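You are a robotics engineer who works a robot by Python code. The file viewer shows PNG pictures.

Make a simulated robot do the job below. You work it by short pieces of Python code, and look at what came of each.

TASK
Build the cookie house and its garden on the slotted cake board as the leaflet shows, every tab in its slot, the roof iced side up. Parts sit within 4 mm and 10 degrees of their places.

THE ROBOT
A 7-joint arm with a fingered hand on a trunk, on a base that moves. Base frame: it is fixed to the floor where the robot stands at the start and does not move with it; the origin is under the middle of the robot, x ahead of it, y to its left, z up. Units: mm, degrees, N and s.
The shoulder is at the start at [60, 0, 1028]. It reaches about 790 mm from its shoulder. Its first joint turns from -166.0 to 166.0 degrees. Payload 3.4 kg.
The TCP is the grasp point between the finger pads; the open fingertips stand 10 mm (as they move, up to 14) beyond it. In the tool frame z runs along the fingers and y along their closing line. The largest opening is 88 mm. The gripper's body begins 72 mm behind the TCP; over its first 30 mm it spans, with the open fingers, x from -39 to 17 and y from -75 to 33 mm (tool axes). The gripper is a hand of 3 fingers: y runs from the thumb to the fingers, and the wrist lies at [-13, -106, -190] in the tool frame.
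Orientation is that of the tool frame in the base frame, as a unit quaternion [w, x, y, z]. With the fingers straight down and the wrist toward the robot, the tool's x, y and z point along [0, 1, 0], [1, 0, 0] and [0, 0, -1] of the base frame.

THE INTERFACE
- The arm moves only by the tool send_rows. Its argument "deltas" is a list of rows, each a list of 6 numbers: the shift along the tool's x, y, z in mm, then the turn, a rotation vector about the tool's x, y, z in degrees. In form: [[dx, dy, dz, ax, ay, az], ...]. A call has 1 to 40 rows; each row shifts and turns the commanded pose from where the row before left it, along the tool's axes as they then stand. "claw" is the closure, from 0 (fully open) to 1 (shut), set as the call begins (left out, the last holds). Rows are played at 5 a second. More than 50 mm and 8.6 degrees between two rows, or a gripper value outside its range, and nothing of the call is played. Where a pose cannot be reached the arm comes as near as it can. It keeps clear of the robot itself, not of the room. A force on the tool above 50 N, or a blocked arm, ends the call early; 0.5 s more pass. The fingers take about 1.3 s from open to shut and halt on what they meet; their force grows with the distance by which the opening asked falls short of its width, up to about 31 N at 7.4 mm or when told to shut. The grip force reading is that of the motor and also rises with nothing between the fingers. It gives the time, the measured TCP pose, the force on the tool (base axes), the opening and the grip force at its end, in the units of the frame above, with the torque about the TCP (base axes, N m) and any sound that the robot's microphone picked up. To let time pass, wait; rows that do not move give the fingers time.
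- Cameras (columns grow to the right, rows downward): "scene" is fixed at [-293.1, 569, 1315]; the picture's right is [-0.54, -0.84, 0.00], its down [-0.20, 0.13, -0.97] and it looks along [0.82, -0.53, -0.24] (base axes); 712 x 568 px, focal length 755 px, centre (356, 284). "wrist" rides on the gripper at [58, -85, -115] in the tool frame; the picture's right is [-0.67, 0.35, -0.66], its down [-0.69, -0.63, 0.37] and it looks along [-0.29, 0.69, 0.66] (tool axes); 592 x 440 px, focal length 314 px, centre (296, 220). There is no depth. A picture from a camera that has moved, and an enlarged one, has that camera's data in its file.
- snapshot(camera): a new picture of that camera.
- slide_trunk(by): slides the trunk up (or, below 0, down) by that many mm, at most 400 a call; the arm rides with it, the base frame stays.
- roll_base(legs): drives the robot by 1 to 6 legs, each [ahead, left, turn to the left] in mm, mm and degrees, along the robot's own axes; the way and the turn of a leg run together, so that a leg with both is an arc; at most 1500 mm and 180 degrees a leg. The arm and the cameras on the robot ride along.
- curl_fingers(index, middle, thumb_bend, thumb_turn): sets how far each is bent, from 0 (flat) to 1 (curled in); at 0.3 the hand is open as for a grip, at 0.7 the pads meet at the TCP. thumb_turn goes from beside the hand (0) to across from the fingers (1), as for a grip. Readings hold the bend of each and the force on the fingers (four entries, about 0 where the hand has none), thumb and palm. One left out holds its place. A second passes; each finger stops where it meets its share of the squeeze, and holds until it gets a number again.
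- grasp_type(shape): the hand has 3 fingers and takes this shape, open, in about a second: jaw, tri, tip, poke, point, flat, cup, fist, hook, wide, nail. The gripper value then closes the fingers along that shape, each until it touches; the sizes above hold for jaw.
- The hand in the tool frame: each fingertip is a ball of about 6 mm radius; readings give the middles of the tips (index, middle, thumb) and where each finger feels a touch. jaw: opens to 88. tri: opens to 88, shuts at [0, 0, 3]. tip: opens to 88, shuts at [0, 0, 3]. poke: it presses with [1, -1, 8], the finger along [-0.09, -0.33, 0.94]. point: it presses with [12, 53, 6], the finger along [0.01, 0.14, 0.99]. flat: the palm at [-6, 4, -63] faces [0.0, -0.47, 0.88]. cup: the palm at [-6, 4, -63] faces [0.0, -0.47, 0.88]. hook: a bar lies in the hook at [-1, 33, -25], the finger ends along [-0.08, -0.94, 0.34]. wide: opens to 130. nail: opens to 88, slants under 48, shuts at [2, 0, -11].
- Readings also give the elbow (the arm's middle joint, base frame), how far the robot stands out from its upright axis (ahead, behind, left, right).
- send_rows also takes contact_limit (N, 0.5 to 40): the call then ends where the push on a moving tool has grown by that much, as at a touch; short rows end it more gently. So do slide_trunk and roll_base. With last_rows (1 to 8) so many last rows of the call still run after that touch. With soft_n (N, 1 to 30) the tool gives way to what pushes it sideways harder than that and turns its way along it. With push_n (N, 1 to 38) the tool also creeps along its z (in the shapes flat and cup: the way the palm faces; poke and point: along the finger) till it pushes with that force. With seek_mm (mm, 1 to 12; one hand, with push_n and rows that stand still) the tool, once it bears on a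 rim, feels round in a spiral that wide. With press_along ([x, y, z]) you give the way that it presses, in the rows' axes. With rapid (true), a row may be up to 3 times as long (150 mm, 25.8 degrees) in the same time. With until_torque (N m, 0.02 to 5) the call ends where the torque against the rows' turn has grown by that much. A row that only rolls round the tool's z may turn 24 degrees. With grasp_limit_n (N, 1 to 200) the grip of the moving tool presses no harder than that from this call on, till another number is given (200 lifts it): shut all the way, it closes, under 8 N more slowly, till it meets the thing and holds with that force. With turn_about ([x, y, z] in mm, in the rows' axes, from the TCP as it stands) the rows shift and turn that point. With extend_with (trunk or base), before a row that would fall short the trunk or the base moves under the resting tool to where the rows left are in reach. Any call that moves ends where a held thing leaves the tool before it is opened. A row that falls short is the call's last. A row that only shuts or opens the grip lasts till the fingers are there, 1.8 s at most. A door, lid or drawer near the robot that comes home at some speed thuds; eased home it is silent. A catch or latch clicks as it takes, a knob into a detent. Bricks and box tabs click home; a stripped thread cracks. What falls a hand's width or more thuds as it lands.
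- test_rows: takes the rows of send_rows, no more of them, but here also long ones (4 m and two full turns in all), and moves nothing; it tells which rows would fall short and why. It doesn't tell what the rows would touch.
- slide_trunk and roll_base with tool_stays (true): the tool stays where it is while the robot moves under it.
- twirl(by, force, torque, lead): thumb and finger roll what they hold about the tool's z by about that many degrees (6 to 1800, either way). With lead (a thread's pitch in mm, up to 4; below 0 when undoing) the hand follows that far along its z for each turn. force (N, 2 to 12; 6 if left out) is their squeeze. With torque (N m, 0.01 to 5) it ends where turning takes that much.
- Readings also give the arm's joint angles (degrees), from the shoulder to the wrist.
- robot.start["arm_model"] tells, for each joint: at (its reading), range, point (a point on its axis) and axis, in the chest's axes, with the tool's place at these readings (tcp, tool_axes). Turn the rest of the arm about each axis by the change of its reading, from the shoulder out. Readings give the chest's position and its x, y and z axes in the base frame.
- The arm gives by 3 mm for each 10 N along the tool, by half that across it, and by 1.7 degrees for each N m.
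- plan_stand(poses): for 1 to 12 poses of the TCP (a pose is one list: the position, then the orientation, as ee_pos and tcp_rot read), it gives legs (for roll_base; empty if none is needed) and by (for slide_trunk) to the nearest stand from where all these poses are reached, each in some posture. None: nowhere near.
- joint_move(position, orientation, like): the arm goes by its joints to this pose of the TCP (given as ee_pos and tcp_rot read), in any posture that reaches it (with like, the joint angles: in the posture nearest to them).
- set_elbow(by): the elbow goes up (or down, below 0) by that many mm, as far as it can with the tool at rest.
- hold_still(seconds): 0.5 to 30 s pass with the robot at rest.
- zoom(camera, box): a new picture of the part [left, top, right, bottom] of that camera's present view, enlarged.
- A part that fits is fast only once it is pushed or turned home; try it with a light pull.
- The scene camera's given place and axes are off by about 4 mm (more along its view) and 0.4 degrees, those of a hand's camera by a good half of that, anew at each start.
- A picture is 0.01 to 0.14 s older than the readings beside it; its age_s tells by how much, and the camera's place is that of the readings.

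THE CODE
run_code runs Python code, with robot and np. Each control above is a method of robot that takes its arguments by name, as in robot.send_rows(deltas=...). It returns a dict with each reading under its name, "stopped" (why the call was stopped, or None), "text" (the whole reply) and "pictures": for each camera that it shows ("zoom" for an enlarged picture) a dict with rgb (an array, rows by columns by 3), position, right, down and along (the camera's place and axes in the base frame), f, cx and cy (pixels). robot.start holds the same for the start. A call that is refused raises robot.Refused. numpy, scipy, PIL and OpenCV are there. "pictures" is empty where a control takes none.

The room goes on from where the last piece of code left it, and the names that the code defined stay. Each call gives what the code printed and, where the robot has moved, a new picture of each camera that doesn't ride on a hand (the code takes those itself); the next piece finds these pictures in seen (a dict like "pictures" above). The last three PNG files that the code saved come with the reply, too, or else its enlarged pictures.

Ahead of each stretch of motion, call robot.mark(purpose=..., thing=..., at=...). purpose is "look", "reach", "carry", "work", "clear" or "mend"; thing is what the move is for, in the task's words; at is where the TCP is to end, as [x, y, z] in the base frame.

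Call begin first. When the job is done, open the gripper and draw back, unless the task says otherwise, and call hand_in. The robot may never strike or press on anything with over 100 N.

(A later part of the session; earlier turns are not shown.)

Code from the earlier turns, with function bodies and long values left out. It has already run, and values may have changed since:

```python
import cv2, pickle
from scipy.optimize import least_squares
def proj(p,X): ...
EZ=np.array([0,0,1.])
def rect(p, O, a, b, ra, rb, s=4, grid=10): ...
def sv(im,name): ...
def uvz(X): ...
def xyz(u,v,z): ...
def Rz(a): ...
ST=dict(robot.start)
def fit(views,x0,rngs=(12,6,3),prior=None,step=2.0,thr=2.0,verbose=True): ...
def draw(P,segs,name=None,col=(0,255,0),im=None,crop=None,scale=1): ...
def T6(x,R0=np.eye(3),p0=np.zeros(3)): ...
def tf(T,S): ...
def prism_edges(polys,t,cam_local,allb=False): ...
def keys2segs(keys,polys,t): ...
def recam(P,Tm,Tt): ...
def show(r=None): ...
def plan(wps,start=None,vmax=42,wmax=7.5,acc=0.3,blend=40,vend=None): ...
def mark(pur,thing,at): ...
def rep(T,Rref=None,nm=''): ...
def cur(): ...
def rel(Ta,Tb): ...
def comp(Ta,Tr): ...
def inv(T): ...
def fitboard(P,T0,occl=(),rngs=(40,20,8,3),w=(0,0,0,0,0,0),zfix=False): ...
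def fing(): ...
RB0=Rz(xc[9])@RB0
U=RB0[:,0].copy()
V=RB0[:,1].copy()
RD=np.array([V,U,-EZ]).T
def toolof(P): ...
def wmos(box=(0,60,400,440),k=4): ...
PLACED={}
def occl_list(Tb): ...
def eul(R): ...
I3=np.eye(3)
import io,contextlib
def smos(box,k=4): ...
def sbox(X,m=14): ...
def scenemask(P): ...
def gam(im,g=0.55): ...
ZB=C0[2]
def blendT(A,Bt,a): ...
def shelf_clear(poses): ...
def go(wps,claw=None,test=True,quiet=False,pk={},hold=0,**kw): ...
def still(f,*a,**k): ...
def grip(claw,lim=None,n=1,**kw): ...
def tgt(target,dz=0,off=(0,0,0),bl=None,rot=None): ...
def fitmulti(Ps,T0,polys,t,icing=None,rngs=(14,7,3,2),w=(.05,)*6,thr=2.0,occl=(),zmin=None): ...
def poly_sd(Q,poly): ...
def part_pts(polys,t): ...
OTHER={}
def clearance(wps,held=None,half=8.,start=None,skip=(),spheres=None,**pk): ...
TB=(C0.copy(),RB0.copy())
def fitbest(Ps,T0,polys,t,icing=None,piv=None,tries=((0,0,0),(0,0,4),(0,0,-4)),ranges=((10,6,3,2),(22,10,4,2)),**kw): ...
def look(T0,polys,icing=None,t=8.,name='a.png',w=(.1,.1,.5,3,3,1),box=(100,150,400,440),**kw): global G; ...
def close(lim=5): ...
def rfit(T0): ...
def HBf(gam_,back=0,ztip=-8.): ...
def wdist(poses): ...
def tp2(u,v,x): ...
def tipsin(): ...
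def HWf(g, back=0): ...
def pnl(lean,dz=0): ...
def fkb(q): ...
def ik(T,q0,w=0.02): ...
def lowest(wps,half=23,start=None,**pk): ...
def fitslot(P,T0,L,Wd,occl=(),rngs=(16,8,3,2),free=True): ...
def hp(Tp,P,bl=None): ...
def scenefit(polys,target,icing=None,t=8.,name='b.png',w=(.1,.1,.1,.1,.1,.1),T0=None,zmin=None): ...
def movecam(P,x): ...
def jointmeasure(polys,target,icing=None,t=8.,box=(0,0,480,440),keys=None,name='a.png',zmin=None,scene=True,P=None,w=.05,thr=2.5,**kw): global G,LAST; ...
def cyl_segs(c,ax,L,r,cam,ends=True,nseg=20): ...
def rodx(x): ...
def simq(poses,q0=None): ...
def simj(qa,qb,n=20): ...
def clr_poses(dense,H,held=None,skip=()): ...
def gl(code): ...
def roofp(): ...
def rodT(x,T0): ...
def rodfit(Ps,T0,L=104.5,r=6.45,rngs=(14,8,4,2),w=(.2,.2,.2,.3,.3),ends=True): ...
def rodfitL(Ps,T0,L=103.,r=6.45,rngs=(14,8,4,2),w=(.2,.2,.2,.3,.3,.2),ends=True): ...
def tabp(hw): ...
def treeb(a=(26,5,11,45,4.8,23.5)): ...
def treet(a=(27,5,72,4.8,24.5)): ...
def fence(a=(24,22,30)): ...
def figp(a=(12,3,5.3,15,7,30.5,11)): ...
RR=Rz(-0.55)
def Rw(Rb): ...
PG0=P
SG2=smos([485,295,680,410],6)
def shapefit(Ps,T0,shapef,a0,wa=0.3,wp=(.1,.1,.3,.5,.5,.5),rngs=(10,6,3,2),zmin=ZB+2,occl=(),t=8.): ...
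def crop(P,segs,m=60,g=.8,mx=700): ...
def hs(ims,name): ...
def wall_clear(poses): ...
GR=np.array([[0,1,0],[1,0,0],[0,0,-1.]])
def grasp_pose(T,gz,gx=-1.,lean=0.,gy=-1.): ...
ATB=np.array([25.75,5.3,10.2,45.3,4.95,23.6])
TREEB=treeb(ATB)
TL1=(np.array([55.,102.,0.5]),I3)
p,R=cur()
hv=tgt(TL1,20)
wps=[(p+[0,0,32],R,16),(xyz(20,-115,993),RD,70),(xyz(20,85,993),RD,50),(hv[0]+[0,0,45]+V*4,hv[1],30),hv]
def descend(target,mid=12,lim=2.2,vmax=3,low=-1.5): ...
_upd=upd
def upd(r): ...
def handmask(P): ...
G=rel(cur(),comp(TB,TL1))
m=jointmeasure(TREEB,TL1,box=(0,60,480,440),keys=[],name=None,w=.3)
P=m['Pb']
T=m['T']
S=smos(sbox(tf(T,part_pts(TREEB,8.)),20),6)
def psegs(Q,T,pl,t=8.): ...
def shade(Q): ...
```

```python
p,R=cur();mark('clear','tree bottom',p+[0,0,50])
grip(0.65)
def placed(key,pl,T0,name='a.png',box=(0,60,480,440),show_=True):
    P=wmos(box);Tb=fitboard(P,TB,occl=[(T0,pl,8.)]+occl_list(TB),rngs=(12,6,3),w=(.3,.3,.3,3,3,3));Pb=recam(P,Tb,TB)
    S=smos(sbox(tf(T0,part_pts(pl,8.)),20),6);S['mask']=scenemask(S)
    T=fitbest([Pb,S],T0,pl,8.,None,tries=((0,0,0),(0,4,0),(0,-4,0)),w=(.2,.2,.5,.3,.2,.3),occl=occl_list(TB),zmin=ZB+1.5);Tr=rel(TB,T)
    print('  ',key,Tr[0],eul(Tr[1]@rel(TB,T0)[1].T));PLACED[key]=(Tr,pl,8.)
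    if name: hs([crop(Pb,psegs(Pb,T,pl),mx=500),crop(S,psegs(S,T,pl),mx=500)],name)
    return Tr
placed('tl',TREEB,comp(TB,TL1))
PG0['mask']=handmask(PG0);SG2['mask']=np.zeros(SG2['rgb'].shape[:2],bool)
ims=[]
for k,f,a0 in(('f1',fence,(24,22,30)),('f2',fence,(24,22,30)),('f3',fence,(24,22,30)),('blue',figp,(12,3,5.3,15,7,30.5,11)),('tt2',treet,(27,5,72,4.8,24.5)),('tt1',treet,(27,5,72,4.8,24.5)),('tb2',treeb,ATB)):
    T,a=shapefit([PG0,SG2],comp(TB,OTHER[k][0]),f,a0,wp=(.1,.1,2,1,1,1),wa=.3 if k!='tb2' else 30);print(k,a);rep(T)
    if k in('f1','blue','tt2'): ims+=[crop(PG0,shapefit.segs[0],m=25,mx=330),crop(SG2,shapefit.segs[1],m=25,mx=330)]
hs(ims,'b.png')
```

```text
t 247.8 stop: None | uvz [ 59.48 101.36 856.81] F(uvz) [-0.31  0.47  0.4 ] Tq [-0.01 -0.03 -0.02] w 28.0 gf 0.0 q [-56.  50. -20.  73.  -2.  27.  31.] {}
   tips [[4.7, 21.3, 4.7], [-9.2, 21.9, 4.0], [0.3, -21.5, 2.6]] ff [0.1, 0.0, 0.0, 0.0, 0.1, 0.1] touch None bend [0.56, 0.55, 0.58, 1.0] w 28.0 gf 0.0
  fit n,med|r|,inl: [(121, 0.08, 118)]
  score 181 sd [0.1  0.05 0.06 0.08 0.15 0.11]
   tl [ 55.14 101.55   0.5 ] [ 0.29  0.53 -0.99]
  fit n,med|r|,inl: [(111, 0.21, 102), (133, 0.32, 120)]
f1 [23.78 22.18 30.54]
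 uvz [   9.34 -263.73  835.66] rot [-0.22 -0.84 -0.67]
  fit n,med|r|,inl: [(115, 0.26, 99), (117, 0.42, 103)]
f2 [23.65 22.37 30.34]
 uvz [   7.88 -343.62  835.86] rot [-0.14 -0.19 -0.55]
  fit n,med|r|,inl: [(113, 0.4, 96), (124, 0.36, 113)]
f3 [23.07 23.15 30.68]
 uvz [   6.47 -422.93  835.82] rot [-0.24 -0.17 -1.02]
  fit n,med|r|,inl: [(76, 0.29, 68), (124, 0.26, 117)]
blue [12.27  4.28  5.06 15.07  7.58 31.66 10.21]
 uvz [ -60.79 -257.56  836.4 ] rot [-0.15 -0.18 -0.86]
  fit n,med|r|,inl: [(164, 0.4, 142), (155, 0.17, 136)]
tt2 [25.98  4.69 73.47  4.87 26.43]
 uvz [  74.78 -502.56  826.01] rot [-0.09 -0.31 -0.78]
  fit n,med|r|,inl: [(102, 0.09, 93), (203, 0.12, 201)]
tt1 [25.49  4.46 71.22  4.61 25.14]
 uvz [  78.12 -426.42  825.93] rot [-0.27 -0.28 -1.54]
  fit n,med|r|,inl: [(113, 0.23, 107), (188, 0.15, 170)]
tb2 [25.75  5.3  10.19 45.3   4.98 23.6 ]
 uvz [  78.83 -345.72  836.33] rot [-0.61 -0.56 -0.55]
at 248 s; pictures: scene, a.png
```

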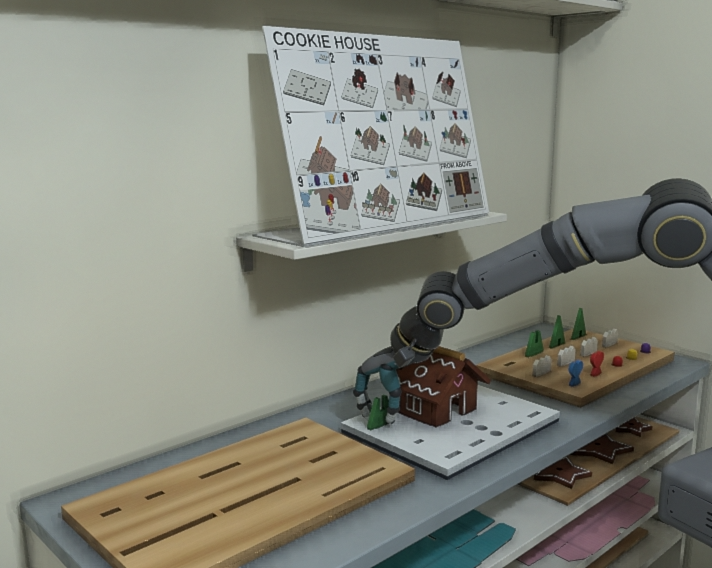

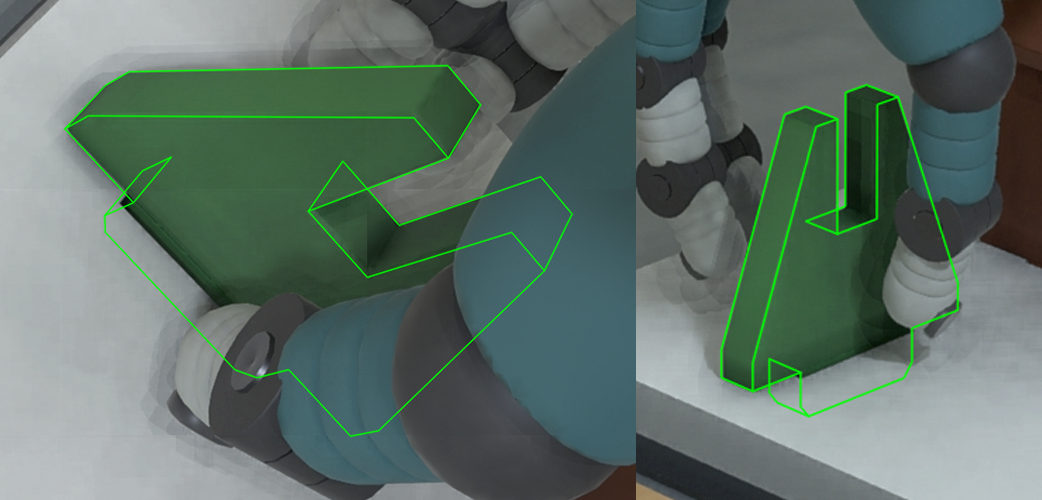

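```python
def reach(key,gz,via,gx=-1.,lean=0.,up=58,claw=None,half=21,pk=None,thing=None,run=True):
    T,pl,t=OTHER[key];g=grasp_pose(comp(TB,T),gz,gx,lean)
    wps=via(g)+[(g[0]+[0,0,up],g[1],26),g];pk=pk or dict(acc=.25)
    c=clearance(wps,half=half,**pk);poses=plan(wps,**pk);print('  wall %.0f'%wall_clear(poses),'wd',wdist(poses).min().round(),wdist(poses).max().round())
    if not run: return wps
    assert c>2.5 and wall_clear(poses)>10
    mark('reach',thing,g[0]);go(wps,claw=claw,pk=pk);return check(key,gz,gx,lean)
def check(key,gz,gx=-1.,lean=0.,name='a.png'):
    global G
    T,pl,t=OTHER[key];T0=comp(TB,T);P=wmos((100,150,400,440),4);check.P=P
    T=fitbest([P],T0,pl,t,None,tries=((0,0,0),),ranges=((10,6,3,2),(22,10,4,2),(36,14,4,2)),zmin=ZB+2,w=(.1,.1,1,2,2,.5));rep(T)
    G=rel(toolof(P),T);g=grasp_pose(T,gz,gx,lean);check.T=T;check.err=RB0.T@(g[0]-toolof(P)[0]);print('  G',G[0],'to go',check.err,eul(g[1]@toolof(P)[1].T))
    if name: sv(crop(P,psegs(P,T,pl),m=120,mx=600),name)
    return T
OTHER['tb2']=((np.array([78.9,-345.3,.6]),RR),TREEB,8.)
p,R=cur()
reach('tb2',19.5,lambda g:[(xyz(55.5,103,912),R,22),(xyz(24,75,975),RD,40),(xyz(24,-90,975),RD,70)],thing='tree bottom');
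```

```text
clearance (hand,part) {'rb': (20.8, 99.0), 'rod': (18.8, 99.0), 'tl': (6.4, 99.0), 'tb2': (9.5, 99.0)} shelf 35 rows 22
  wall 75 wd 419.0 502.0
t 252.9 stop: None | uvz [  79.04 -344.21  852.4 ] F(uvz) [-0.73 -0.57  0.2 ] Tq [-0.03  0.01 -0.01] w 28.1 gf 0.1 q [ 11.  44.   1.  81.  32.  24. -48.] {}
   rows 22 err [-0.87  0.1  -3.64] [0.19 0.14 0.29] shelf 35
  score 72 sd [0.22 0.1  0.23 0.16 0.22 0.21]
 uvz [  79.66 -345.64  835.88] rot [ 0.03 -0.2   0.39]
  G [-1.29  1.11 16.91] to go [ 1.99 -0.24  2.58] [-0.1  -0.36  0.69]
at 253 s; pictures: scene, a.png
```

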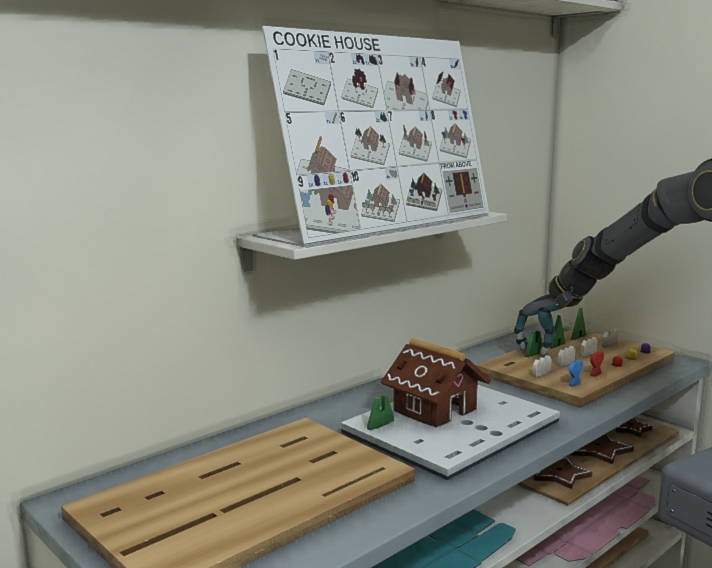

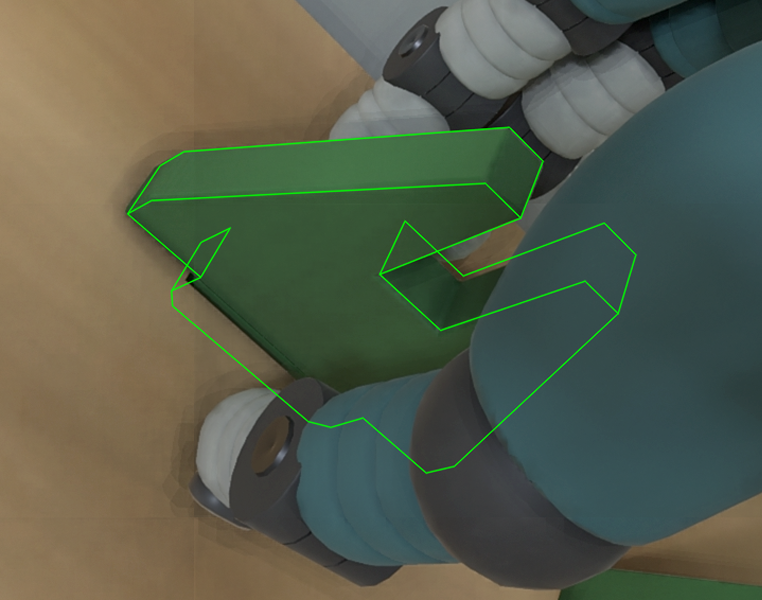

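```python
_plan=plan
def plan(wps,start=None,tail=False,**k):
    ps=_plan(wps,start=start,**k)
    if tail and len(ps)>3:
        a,b,c=ps[-3:];ps=ps[:-2]+[blendT(a,b,.85),blendT(b,c,.5),c]
    return ps
def close_at(err,lim=5,dead=0.8):
    e=np.array(err,float)
    if np.linalg.norm(e)<dead: return close(lim)
    d=cur()[1].T@(RB0@e)
    r=upd(robot.send_rows(deltas=[[*d,0,0,0],[0]*6],claw=1.0,grasp_limit_n=lim));ST['prior']=None
    for i in range(4):
        if ST['grasp_force']<0.6*lim: still(robot.hold_still,seconds=0.5)
    show();fing();assert ST['grasp_force']>0.5*lim
def inhand(key,name='a.png'):
    global G
    _,pl,t=OTHER.pop(key);T=look(check.T,pl,name=None,w=(.1,.1,.5,1,1,.5))
    if name: sv(crop(look.P,psegs(look.P,T,pl),m=100,mx=500),name)
    return T
close_at([1.8,0,1.2]);inhand('tb2')
TR1=(np.array([55.,-102.,0.5]),I3)
p,R=cur();hv=tgt(TR1,20)
wps=[(p+[0,0,36],R,18),(hv[0]+[0,0,22]-V*30,hv[1],20),hv]
clearance(wps,(TREEB,8.),half=9,acc=.25,tail=True)
```

```text
t 254.4 stop: None | uvz [  81.73 -344.19  853.73] F(uvz) [ 0.06 -0.22  0.7 ] Tq [ 0.01 -0.   -0.01] w 6.3 gf 5.5 q [ 10.  44.   1.  80.  32.  24. -47.] {}
   tips [[5.3, 8.2, 2.6], [-10.1, 7.4, 3.5], [-0.1, -8.7, 1.7]] ff [2.1, 1.7, 0.0, 0.1, 4.1, 0.0] touch [[5.6, 3.2, 3.5], [-8.8, 2.8, 3.3], [0.0, -5.3, 3.2]] bend [0.69, 0.69, 0.67, 1.0] w 6.3 gf 5.5
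  score 57 sd [0.48 0.25 0.2  0.28 0.58 0.19]
 uvz [  81.65 -346.66  837.13] rot [-1.65  2.64 -3.58]
  G [-1.62 -0.22 15.92]
  clearance (hand,part) {'ra': (23.3, 20.2)} shelf 60 rows 14
at 254 s; pictures: scene, a.png
```

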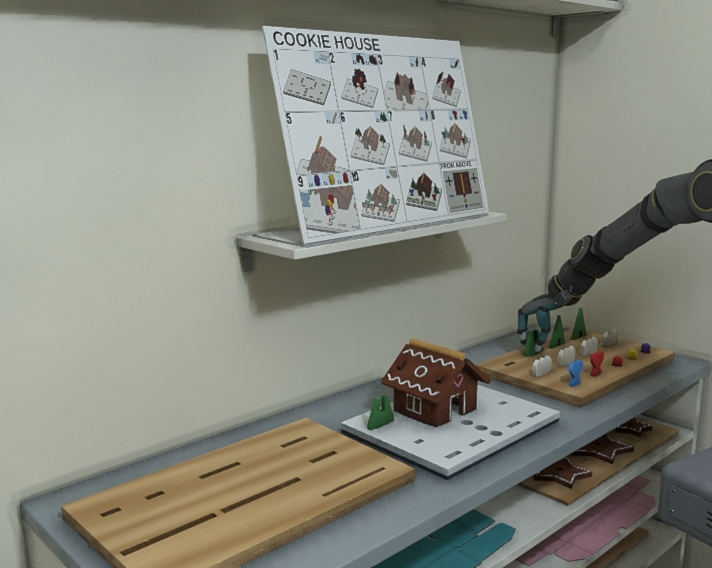

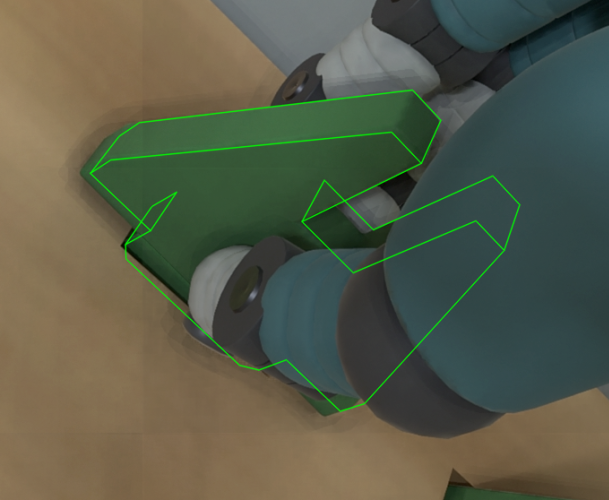

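```python
def colmask(P,kind):
    im=cv2.GaussianBlur(P['rgb'].astype(np.float32),(0,0),1.0);r,g,b=im[...,0]+1,im[...,1]+1,im[...,2]+1
    m=dict(green=(g>1.2*r)&(g>1.2*b),blue=(b>1.4*r)&(b>1.17*g),red=(r>2*g)&(r>2*b)&(b>0.86*g),yellow=(r>2*b)&(g>1.9*b)&(g>.72*r),purple=(b>1.35*g)&(r>1.12*g)&(b>r))[kind]
    return cv2.morphologyEx(m.astype(np.uint8),cv2.MORPH_OPEN,np.ones((3,3),np.uint8))>0
def render(P,T,pl,t=8.,shape=None):
    M=np.zeros(shape or P['rgb'].shape[:2],np.uint8);q=pl[0];A=[proj(P,tf(T,np.c_[np.full(len(q),s*t/2),q]))-.5 for s in(-1,1)]
    for a in A: cv2.fillPoly(M,[(a*16).astype(np.int32)],1,cv2.LINE_8,4)
    for i in range(len(q)):
        j=(i+1)%len(q);cv2.fillConvexPoly(M,(np.array([A[0][i],A[0][j],A[1][j],A[1][i]])*16).astype(np.int32),1,cv2.LINE_8,4)
    return M>0
def silpts(P,T,pl,kind,t=8.,grow=45,occl=()):
    C=colmask(P,kind);near=cv2.dilate(render(P,T,pl,t).astype(np.uint8),np.ones((grow,grow),np.uint8))>0
    n,lab=cv2.connectedComponents(C.astype(np.uint8));keep=np.zeros_like(C)
    for i in np.unique(lab[near&C]):
        c=lab==i
        if c.sum()>60 and (c&near).sum()>0.6*c.sum(): keep|=c
    cs,_=cv2.findContours(keep.astype(np.uint8),cv2.RETR_LIST,cv2.CHAIN_APPROX_NONE);pts=np.concatenate([c[::4,0] for c in cs]).astype(float)
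    mk=cv2.dilate(P['mask'].astype(np.uint8),np.ones((13,13),np.uint8))>0
    return pts+.5,~mk[pts[:,1].astype(int),pts[:,0].astype(int)]
def sil_sd(P,T,pl,t,pts):
    q=pl[0];A=[proj(P,tf(T,np.c_[np.full(len(q),s*t/2),q])) for s in(-1,1)]
    polys=A+[np.array([A[0][i],A[0][(i+1)%len(q)],A[1][(i+1)%len(q)],A[1][i]]) for i in range(len(q))]
    from matplotlib.path import Path
    return polys
def silfit(Ps,T0,pl,kind,t=8.,w=(.3,.3,.3,.3,.3,.15),zmin=None):
    """outline points of the colour blob against the model's outline"""
    obs=[silpts(Q,T0,pl,kind,t) for Q in Ps];Tf=lambda x:T6(x,T0[1],T0[0]);x=np.zeros(6)
    q=pl[0]
    if zmin is not None:
        zl=zmin-T0[0][2];q=np.c_[q[:,0],np.maximum(q[:,1],zl)]
    n=len(q);loc=np.concatenate([np.c_[np.full(n,s*t/2),q] for s in(-1,1)]);E=np.array([(i+o,(i+1)%n+o) for o in(0,n) for i in range(n)]+[(i,i+n) for i in range(n)])
    L=np.linalg.norm(loc[E[:,0]]-loc[E[:,1]],axis=1);E=E[L>.3];L=L[L>.3]
    ei=np.concatenate([np.full(int(l*3)+1,k) for k,l in enumerate(L)]);ts=np.concatenate([(np.arange(int(l*3)+1)+.5)/(int(l*3)+1) for l in L]);XA,XB=loc[E[ei,0]],loc[E[ei,1]];XS=XA+(XB-XA)*ts[:,None]
    from scipy.spatial import cKDTree
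    for fs in(12,8,5,3,2,1.5,1):
        M=[]
        for Q,(pts,free) in zip(Ps,obs):
            T=Tf(x);m=render(Q,T,[q],t);D=cv2.distanceTransform(m.astype(np.uint8),cv2.DIST_L2,3);uv=proj(Q,tf(T,XS));h,w_=m.shape
            on=D[np.clip(uv[:,1].astype(int),0,h-1),np.clip(uv[:,0].astype(int),0,w_-1)]<1.6;idx=np.nonzero(on)[0]
            d,j=cKDTree(uv[idx]).query(pts);j=idx[j];inside=m[pts[:,1].astype(int),pts[:,0].astype(int)];use=(free&(d<4*fs+2))|~inside
            dv=proj(Q,tf(T,XB[j]))-proj(Q,tf(T,XA[j]));dv/=np.linalg.norm(dv,axis=1)[:,None]+1e-9
            M.append((XS[j][use],pts[use],np.c_[-dv[:,1],dv[:,0]][use]))
        def rr(x):
            r=np.concatenate([((proj(Q,tf(Tf(x),X))-p_)*n_).sum(1) for Q,(X,p_,n_) in zip(Ps,M)]);rr.r=r
            return np.r_[np.sign(r)*np.sqrt(np.log1p((r/fs)**2))*min(fs,1.5)*.6,x*np.array(w)]
        x=least_squares(rr,x).x
    rr(x);print('  sil n',len(rr.r),'med %.2f'%np.median(abs(rr.r)));return Tf(x)
P=look.P
T=silfit([P],check.T,TREEB,'green',zmin=ZB+.3);rep(T)
T2=fitmulti([P],T,TREEB,8.,rngs=(4,3,2,2),w=(.5,)*6,zmin=ZB+2);rep(T2);print(rel(toolof(P),T2)[0])
hs([crop(P,psegs(P,T,TREEB),mx=500),crop(P,psegs(P,T2,TREEB),mx=500)],'a.png')
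```

```text
sil n 215 med 0.52
 uvz [  80.05 -345.29  836.04] rot [ 1.01  6.5  -3.21]
  fit n,med|r|,inl: [(96, 0.19, 87)]
 uvz [  79.63 -345.04  836.96] rot [ 0.48  5.58 -3.  ]
[-0.01 -2.25 16.11]
at 254 s; pictures: a.png
```

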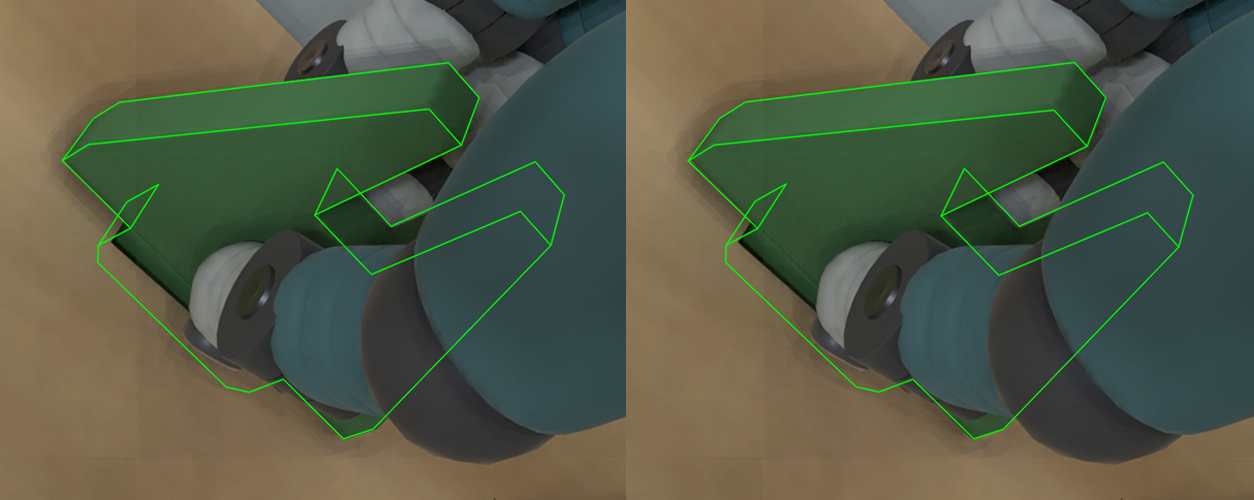

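```python
G=rel(toolof(P),T2)
def meas(pl,kind,target,scene=True,name='a.png',box=(0,60,480,440),setG=True,zmin=None,others=()):
    global G,LAST
    P=wmos(box);Tt=toolof(P);T0=comp(Tt,G);oc=occl_list(TB)
    Tb=fitboard(P,TB,occl=[(T0,pl,8.)]+oc,rngs=(14,6,3),w=(.2,.2,.2,3,3,3));bs=fitboard.segs;Pb=recam(P,Tb,TB);Tv=comp(TB,rel(Tb,Tt));T0=comp(Tv,G);Ps=[Pb]
    if scene: S=smos(sbox(tf(T0,part_pts(pl,8.)),20),6);S['mask']=scenemask(S);Ps.append(S)
    zm=ZB+.3 if zmin is None else zmin
    if kind: T=silfit(Ps,T0,pl,kind,zmin=zm);T=fitmulti(Ps,T,pl,8.,rngs=(4,3,2,2),w=(.5,)*6,zmin=zm+1.5,occl=oc)
    else: T=fitbest(Ps,T0,pl,8.,None,piv=Tv[0]+Tv[1]@[0,-1,3],tries=((0,0,0),(0,0,4),(0,0,-4),(0,4,0),(0,-4,0)),w=(.4,.4,.4,.3,.2,.15),zmin=zm+1.5,occl=oc)
    Tr=rel(TB,T);G2=rel(Tv,T)
    print('  cam corr',RB0.T@(Tv[0]-Tt[0]),eul(RB0.T@Tv[1]@Tt[1].T@RB0),' G',G2[0],'dG',G2[0]-G[0],eul(G[1].T@G2[1]))
    print('  part-target',Tr[0]-target[0],'rot',eul(Tr[1]@target[1].T),'sd',fit.sd)
    if setG: G=G2
    pr=ST.get('prior')
    if pr is not None: print('  true-cmd',RB0.T@(Tv[0]-pr[0]))
    ST['est']=Tv if pr is None else blendT(pr,Tv,0.7);LAST=dict(P=P,Pb=Pb,T=T,Tr=Tr,Tv=Tv,Ps=Ps)
    if name:
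        Q=dict(Pb);Q['rgb']=draw(P,bs,col=(255,0,0));hs([crop(Q,psegs(Pb,T,pl),m=170,mx=620)]+[crop(S,psegs(S,T,pl),m=50,mx=620) for S in Ps[1:]],name)
    return LAST
p,R=cur();hv=tgt(TR1,19)
wps=[(p+[0,0,36]+U*2,R,18),(hv[0]+[0,0,22]-V*30,hv[1],20),hv];pk=dict(acc=.25,tail=True)
clearance(wps,(TREEB,8.),half=9,**pk)
mark('carry','tree bottom',tgt(TR1)[0]);go(wps,pk=pk);fing()
meas(TREEB,'green',TR1,scene=False);
```

```text
clearance (hand,part) {'ra': (23.9, 20.5)} shelf 62 rows 14
t 257.6 stop: None | uvz [  57.9  -101.94  872.44] F(uvz) [ 0.08 -1.65  0.2 ] Tq [ 0.01 -0.01 -0.02] w 4.2 gf 4.7 q [-35.  31. -17. 104.  28.   5. -18.] {}
   rows 14 err [ 2.17 -0.13  0.75] [-0.02 -0.29 -0.32] shelf 63
   tips [[5.6, 7.7, 2.7], [-8.7, 6.7, 4.2], [-0.3, -9.8, 2.0]] ff [3.3, 2.1, 0.0, 0.0, 5.3, 0.0] touch [[5.8, 2.4, 2.9], [-8.6, 1.4, 2.9], [0.1, -4.9, 3.3]] bend [0.7, 0.69, 0.67, 1.0] w 4.2 gf 4.7
  fit n,med|r|,inl: [(64, 0.04, 62)]
  sil n 173 med 0.55
  fit n,med|r|,inl: [(106, 0.18, 96)]
  cam corr [-1.07 -1.04 -0.79] [-0.02  0.06  0.05]  G [ 0.61 -2.34 16.5 ] dG [ 0.63 -0.09  0.4 ] [ 1.06 -0.94  0.6 ]
  part-target [ 1.27 -0.61 18.38] rot [ 1.   -1.16  0.24] sd [0.17 0.03 0.19 0.09 0.15 0.17]
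  true-cmd [ 1.29 -1.22 -0.21]
at 258 s; pictures: scene, a.png
```

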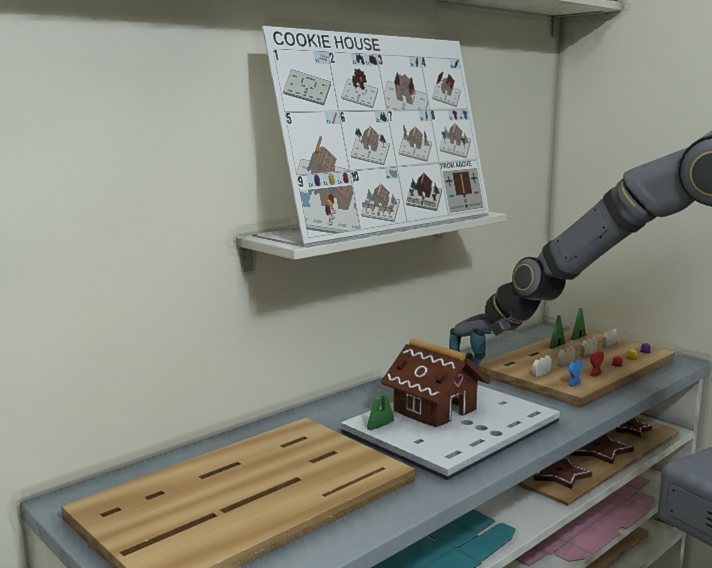

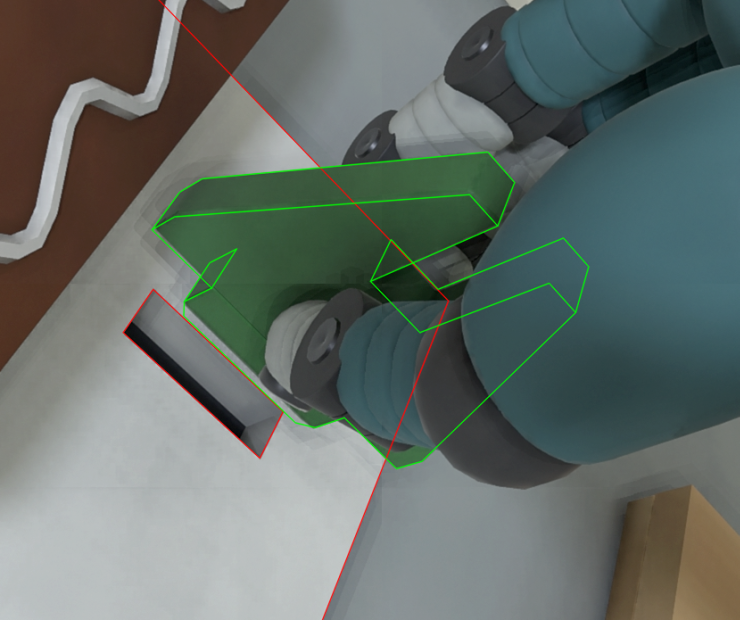

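```python
descend(TR1)
meas(TREEB,'green',TR1,scene=False);
```

```text
t 259.6 stop: None | uvz [  56.25 -101.57  851.84] F(uvz) [-0.43  0.39  2.  ] Tq [ 0.03  0.01 -0.01] w 4.2 gf 5.2 q [-36.  34. -18. 103.  28.   4. -18.] {}
   tips [[5.6, 7.7, 2.7], [-8.7, 6.7, 4.2], [-0.3, -9.8, 2.0]] ff [3.2, 2.1, 0.0, 0.1, 5.9, 0.0] touch [[6.0, 3.0, 2.8], [-9.1, 1.5, 3.2], [0.1, -5.0, 2.7]] bend [0.7, 0.69, 0.67, 1.0] w 4.2 gf 5.2
  fit n,med|r|,inl: [(49, 0.05, 48)]
  sil n 143 med 0.52
  fit n,med|r|,inl: [(74, 0.3, 62)]
  cam corr [ 0.33 -0.98  0.58] [ 0.11  0.19 -0.11]  G [ 0.98 -3.48 15.9 ] dG [ 0.37 -1.14 -0.6 ] [ 0.22  1.24 -0.36]
  part-target [-0.79  0.53  0.76] rot [ 0.28  1.42 -0.35] sd [0.25 0.1  0.24 0.15 0.27 0.22]
  true-cmd [0.46 0.17 1.75]
at 260 s; pictures: scene, a.png
```

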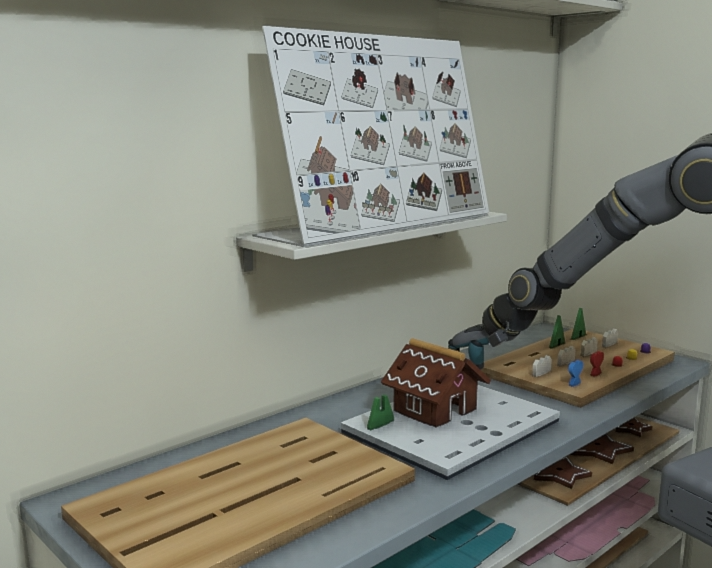

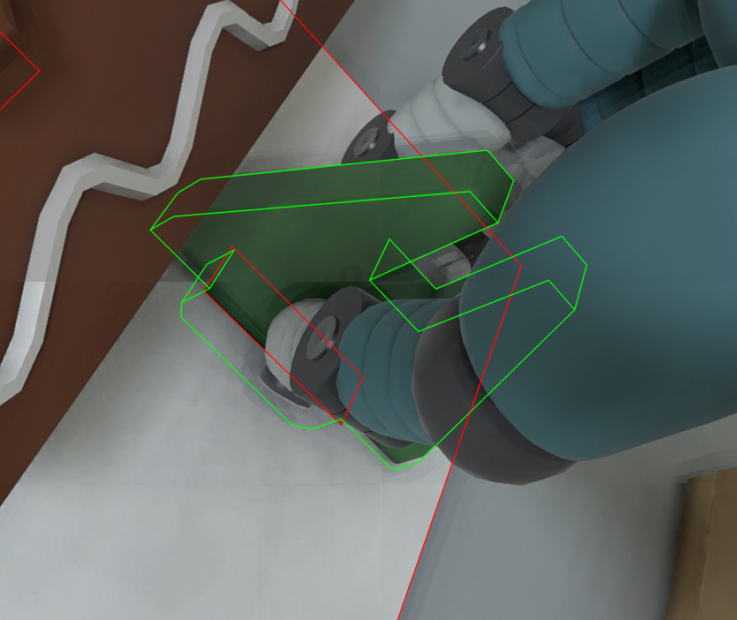

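```python
p,R=cur();mark('clear','tree bottom',p+[0,0,50])
grip(0.65)
G=rel(cur(),comp(TB,TR1));m=meas(TREEB,'green',TR1,scene=False);PLACED['tr']=(m['Tr'],TREEB,8.)
ATT=np.array([25.8,4.8,72.5,4.85,25.6]);TREET=treet(ATT)
OTHER['tt1']=((np.array([78.0,-425.4,-9.8]),RR),TREET,8.);OTHER['tt2']=((np.array([77,-505,-9.8]),RR),TREET,8.)
for ln in(20,-20): print(ln,RB0.T@grasp_pose(comp(TB,OTHER['tt1'][0]),48.5,-1.2,ln)[1][:,2])
p,R=cur()
wps=reach('tt1',48.3,lambda g:[(p+[0,0,55]-U*2,R,25)],gx=-1.2,lean=-20,up=42,run=False,pk=dict(acc=.25,tail=True));print(simq(plan(wps))[::3].round(0))
```

```text
t 261.1 stop: None | uvz [  56.43 -101.8   852.66] F(uvz) [0.45 0.22 0.  ] Tq [-0.01  0.02 -0.01] w 30.3 gf 0.1 q [-36.  34. -18. 103.  28.   4. -18.] {}
   tips [[6.0, 21.6, 3.3], [-9.1, 21.0, 3.5], [1.0, -22.7, 2.7]] ff [0.1, 0.1, 0.0, 0.1, 0.1, 0.0] touch None bend [0.57, 0.57, 0.57, 1.0] w 30.3 gf 0.1
  fit n,med|r|,inl: [(27, 0.06, 26)]
  sil n 160 med 0.40
  fit n,med|r|,inl: [(78, 0.28, 62)]
  cam corr [ 0.31 -1.02  0.29] [ 0.04 -0.02  0.08]  G [ 1.06 -4.02 15.73] dG [ 0.79 -1.38 -0.33] [ 0.81  2.17 -0.84]
  part-target [-1.17  0.6   0.21] rot [ 0.77  2.04 -0.67] sd [0.32 0.12 0.2  0.16 0.34 0.18]
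20 [ 0.    0.34 -0.94]
-20 [-0.   -0.34 -0.94]
  clearance (hand,part) {'ra': (21.1, 99.0), 'tr': (7.8, 99.0), 'tt1': (9.5, 99.0)} shelf 50 rows 18
  wall 76 wd 412.0 486.0
[[-37.  33. -19. 103.  28.   5. -18.   0.]
 [-40.  27. -26. 102.  25.  12. -16.   0.]
 [-28.  28. -23.  99.  24.  15. -27.   0.]
 [-12.  33. -20.  90.  25.  19. -39.   0.]
 [ -3.  40. -19.  80.  25.  22. -45.   0.]
 [  1.  44. -16.  80.  26.  17. -49.   0.]]
at 261 s; pictures: scene, a.png
```

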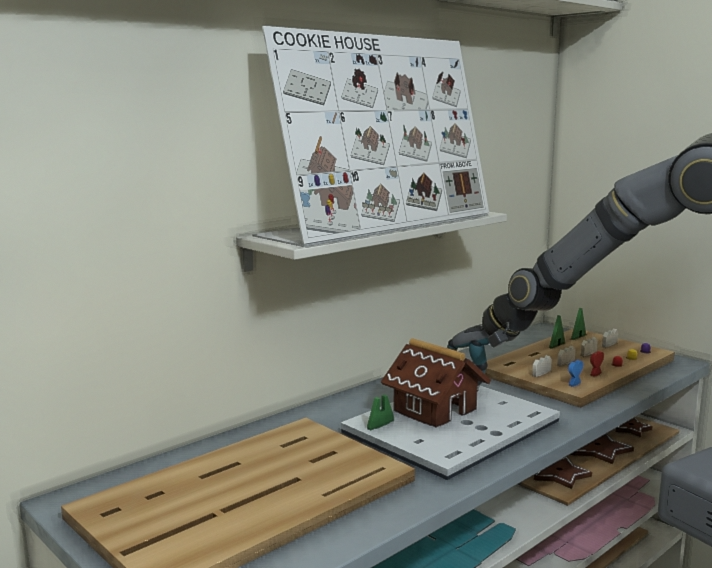

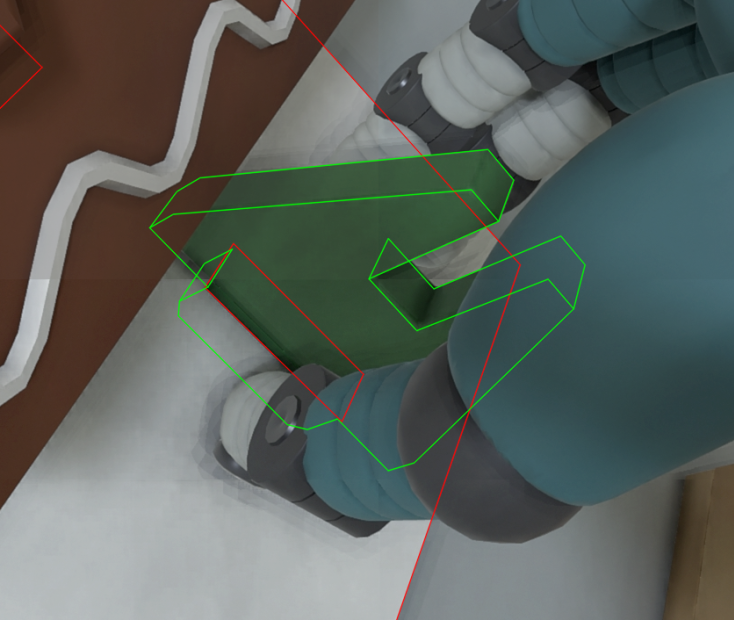

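```python
PLACED['tr']=((np.array([54.8,-101.7,.5]),I3),TREEB,8.)
def margins(Gp,pl):
    pts=tf(inv(Gp),np.array([[5.3,3,3.3],[-9,3,3.5],[0.2,-5,2.7]]));return pts[:,1:].round(1).tolist(),(-poly_sd(pts[:,1:],pl[0])).round(1)
Tw=comp(TB,OTHER['tt1'][0])
for gz,gx in((48.3,-1.2),(48,-3),(48,-4),(47,-4),(47,-4.5)):
    g=grasp_pose(Tw,gz,gx,-20);print(gz,gx,margins(rel(g,Tw),TREET))
p,R=cur()
reach('tt1',47.5,lambda g:[(p+[0,0,55]-U*2,R,25)],gx=-4.2,lean=-20,up=42,pk=dict(acc=.22,tail=True),thing='tree top');print(margins(G,TREET))
```

```text
48.3 -1.2 ([[5.0, 43.0], [-8.5, 47.7], [0.4, 45.3]], array([5.9, 0.9, 9.3]))
48 -3 ([[6.7, 42.1], [-6.8, 46.8], [2.1, 44.4]], array([4.6, 2.8, 8.1]))
48 -4 ([[7.6, 41.7], [-5.9, 46.4], [3.0, 44.0]], array([3.9, 3.8, 7.3]))
47 -4 ([[7.6, 40.7], [-5.9, 45.4], [3.0, 43.0]], array([4.2, 4.1, 7.7]))
47 -4.5 ([[8.1, 40.5], [-5.4, 45.3], [3.5, 42.9]], array([3.8, 4.6, 7.3]))
  clearance (hand,part) {'ra': (21.1, 99.0), 'tr': (8.4, 99.0), 'tt1': (9.5, 99.0)} shelf 51 rows 19
  wall 76 wd 412.0 485.0
t 265.3 stop: None | uvz [  79.11 -421.25  869.62] F(uvz) [-0.22 -0.06 -0.5 ] Tq [ 0.03 -0.02 -0.06] w 30.0 gf 0.0 q [ -0.  44. -16.  80.  27.  16. -49.] {}
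   rows 19 err [ 0.07  0.22 -2.59] [-0.07 -0.2  -0.25] shelf 52
  score 51 sd [1.89 1.4  0.67 0.28 0.31 0.81]
 uvz [  78.16 -424.97  826.13] rot [ 0.2  -0.24 -1.21]
  G [12.4  -1.27 43.17] to go [-0.26  0.62  1.27] [ 0.27  0.03 -0.28]
([[7.2, 39.9], [-6.3, 44.6], [2.6, 42.2]], array([4.9, 4. , 8.4]))
at 265 s; pictures: scene, a.png
```

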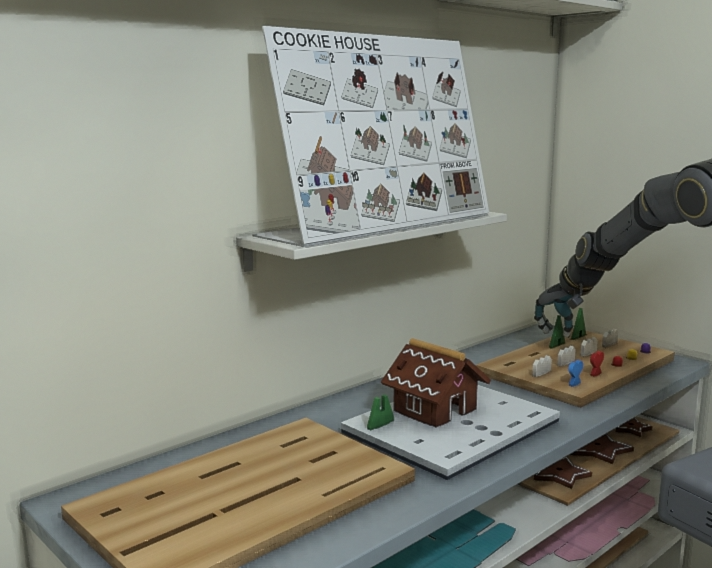

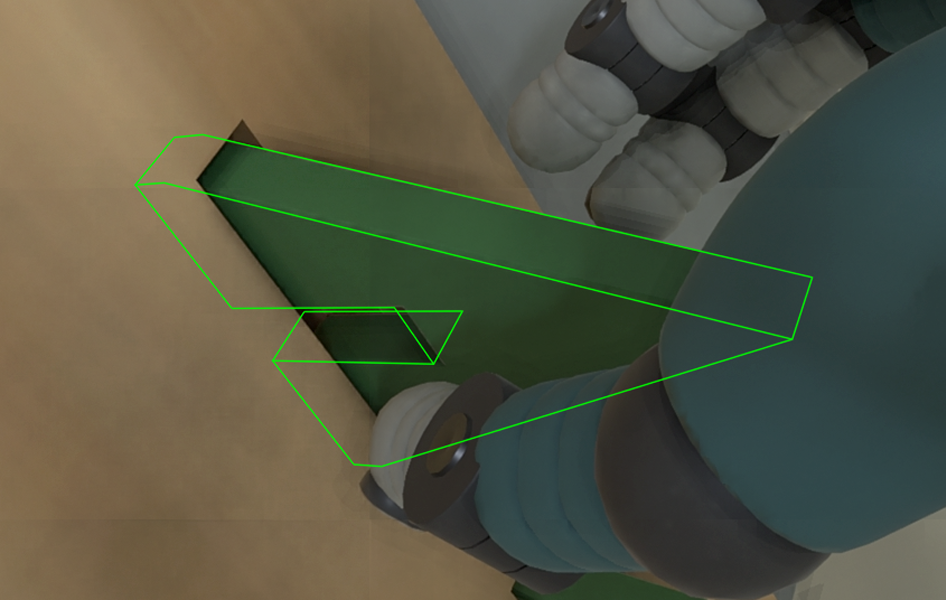

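```python
P=check.P;S=smos(sbox(tf(check.T,part_pts(TREET,8.)),20),6);S['mask']=scenemask(S)
T,a=shapefit([P,S,SG2],check.T,treet,ATT,wa=np.array([1,3,.3,1,.3]),wp=(.1,.1,3,2,2,.5),rngs=(8,5,3,2));rep(T);print(a,fit.sd)
G=rel(toolof(P),T);print(G[0],margins(G,treet(a)))
hs([crop(P,shapefit.segs[0],mx=500),crop(S,shapefit.segs[1],mx=500),crop(SG2,shapefit.segs[2],mx=500)],'a.png')
```

```text
fit n,med|r|,inl: [(80, 0.29, 61), (183, 0.09, 175), (213, 0.1, 209)]
 uvz [  74.23 -420.15  826.12] rot [ 0.07  0.08 -3.08]
[25.04  4.77 73.15  4.19 27.17] [0.19 0.16 0.23 0.19 0.2  0.28 0.19 0.23 0.26 0.05 0.25]
[16.87 -5.29 41.54] ([[2.6, 39.9], [-10.9, 44.7], [-2.3, 42.2]], array([ 9. , -0.4,  8.5]))
at 265 s; pictures: a.png
```

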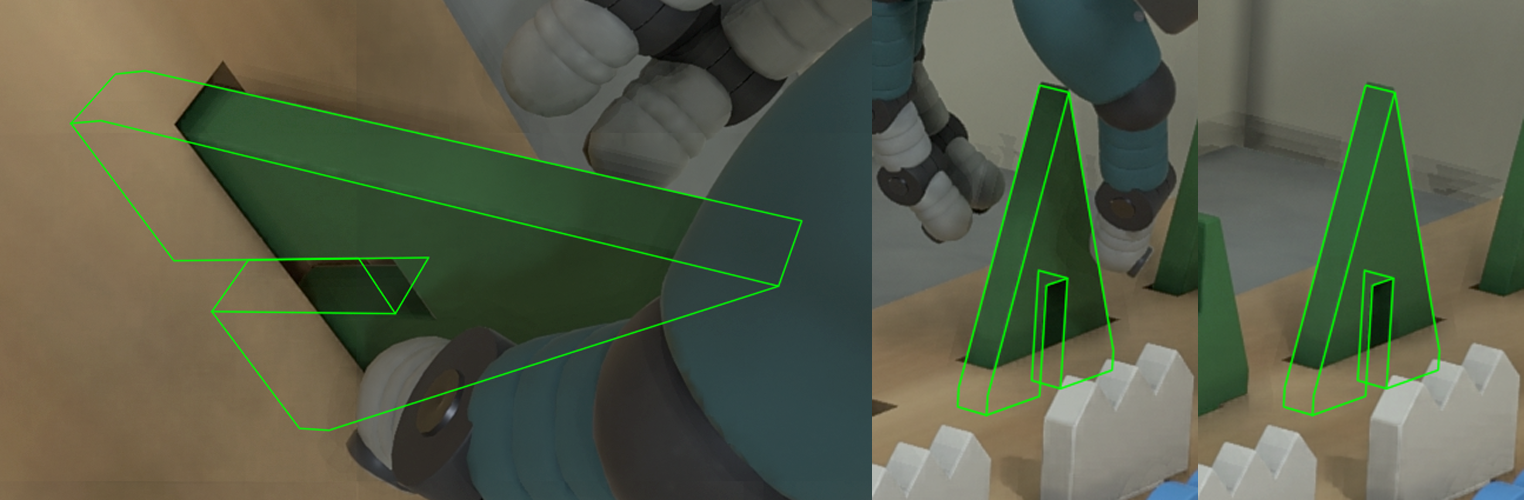

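```python
im=rect(P,xyz(0,0,ZB+.3),-V,U,(390,450),(62,95),s=14,grid=5);im2=rect(P,xyz(74.3,0,ZB),-V,EZ,(390,450),(-5,45),s=14,grid=5)
sv(gam(np.vstack([im,im2]).astype(float),.6),'a.png')
```

```text
at 265 s; pictures: a.png
```

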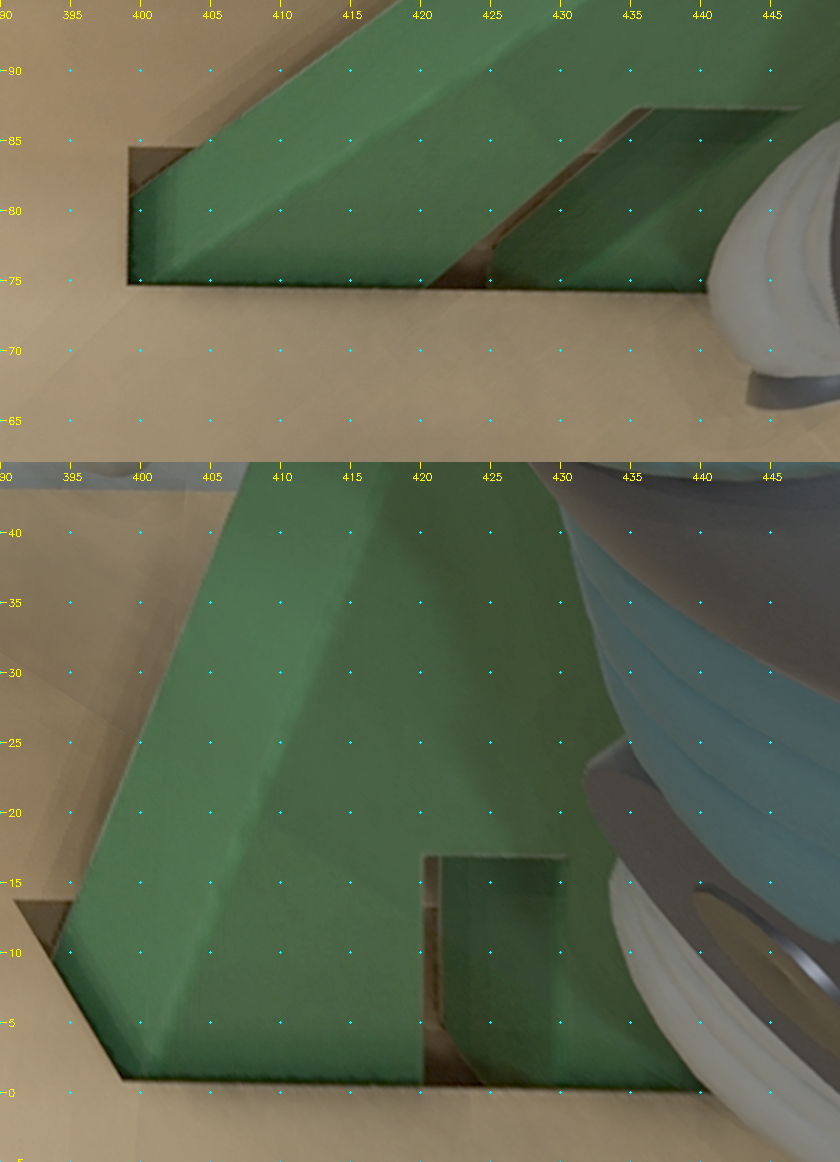

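```python
check.T=(xyz(79.3,-426.1,826.2),RB0@RR)
ATT=np.array([26.2,4.8,72.5,4.95,25.7]);TREET=treet(ATT)
close_at([0.6,-0.5,1.4]);OTHER.pop('tt1')
P=wmos((100,150,400,440),4);T=silfit([P],check.T,TREET,'green',zmin=ZB+.3,w=(1,1,2,1,.3,.5));rep(T);G=rel(toolof(P),T);print(G[0],margins(G,TREET))
sv(crop(P,psegs(P,T,TREET),m=100,mx=500),'a.png')
Tl=PLACED['tl'][0];TTL=(Tl[0]*[1,1,0]+[0,0,0.0],Rz(90)@Rz(-0.8))
p,R=cur();hv=tgt(TTL,53);print(uvz(hv[0]),(RB0.T@hv[1]).round(2),shelf_clear([hv]))
mid=lambda s:blendT((p,R),hv,s)[1]
wps=[(p+[0,0,34],R,16),(xyz(15,-150,1005),mid(.55),80),(xyz(10,60,1008),mid(.95),45),(hv[0]+[0,0,22]-U*6,hv[1],18),hv];pk=dict(acc=.25,tail=True)
print(simq(plan(wps,**pk))[::3].round(0));clearance(wps,(TREET,8.),half=9,**pk);print(wdist(plan(wps,**pk)).round(0))
```

```text
t 266.9 stop: None | uvz [  79.48 -420.86  872.61] F(uvz) [-0.33  0.37  0.3 ] Tq [ 0.04 -0.02 -0.03] w 3.4 gf 5.4 q [ -0.  44. -17.  80.  27.  17. -48.] {}
   tips [[5.3, 9.0, 2.6], [-8.6, 10.1, 2.9], [-0.1, -7.2, 3.2]] ff [3.1, 1.7, 0.1, 0.1, 5.0, 0.0] touch [[4.2, 5.5, 2.7], [-9.6, 5.2, 3.2], [0.0, -2.9, 3.0]] bend [0.67, 0.66, 0.71, 1.0] w 3.4 gf 5.4
  sil n 240 med 0.57
 uvz [  77.89 -425.73  824.54] rot [3.08 5.55 1.74]
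[12.87 -1.73 47.33] ([[10.2, 43.8], [-3.0, 49.1], [6.1, 45.5]], array([0.9, 5.6, 4.1]))
[ 48.36  98.72 937.47] [[-0.92  0.06  0.39]
 [ 0.09  0.99  0.07]
 [-0.39  0.1  -0.92]] 37.22841604702579
[[  -1.   44.  -17.   80.   27.   17.  -48.    0.]
 [  -3.   39.  -19.   81.   26.   21.  -47.    0.]
 [  -1.   32.  -12.   89.   27.   19.  -56.    0.]
 [   3.   18.    2.  102.   32.   21.  -73.    0.]
 [   2.   10.   10.  107.   40.   28.  -87.    0.]
 [  -3.   11.   17.  104.   41.   31.  -93.    0.]
 [  -8.   19.   22.   95.   39.   35.  -97.    0.]
 [ -12.   26.   22.   89.   37.   35.  -98.    0.]
 [ -16.   38.   22.   81.   35.   32. -101.    0.]]
  clearance (hand,part) {'ra': (61.6, 23.0), 'rb': (46.2, 22.9), 'rod': (49.6, 11.4), 'tl': (45.7, 7.3)} shelf 35 rows 27
[483. 485. 483. 481. 477. 469. 457. 442. 427. 414. 405. 399. 398. 398. 401. 408. 419. 429. 438. 444. 449. 458. 470. 480. 482. 483. 483.]
at 267 s; pictures: scene, a.png
```

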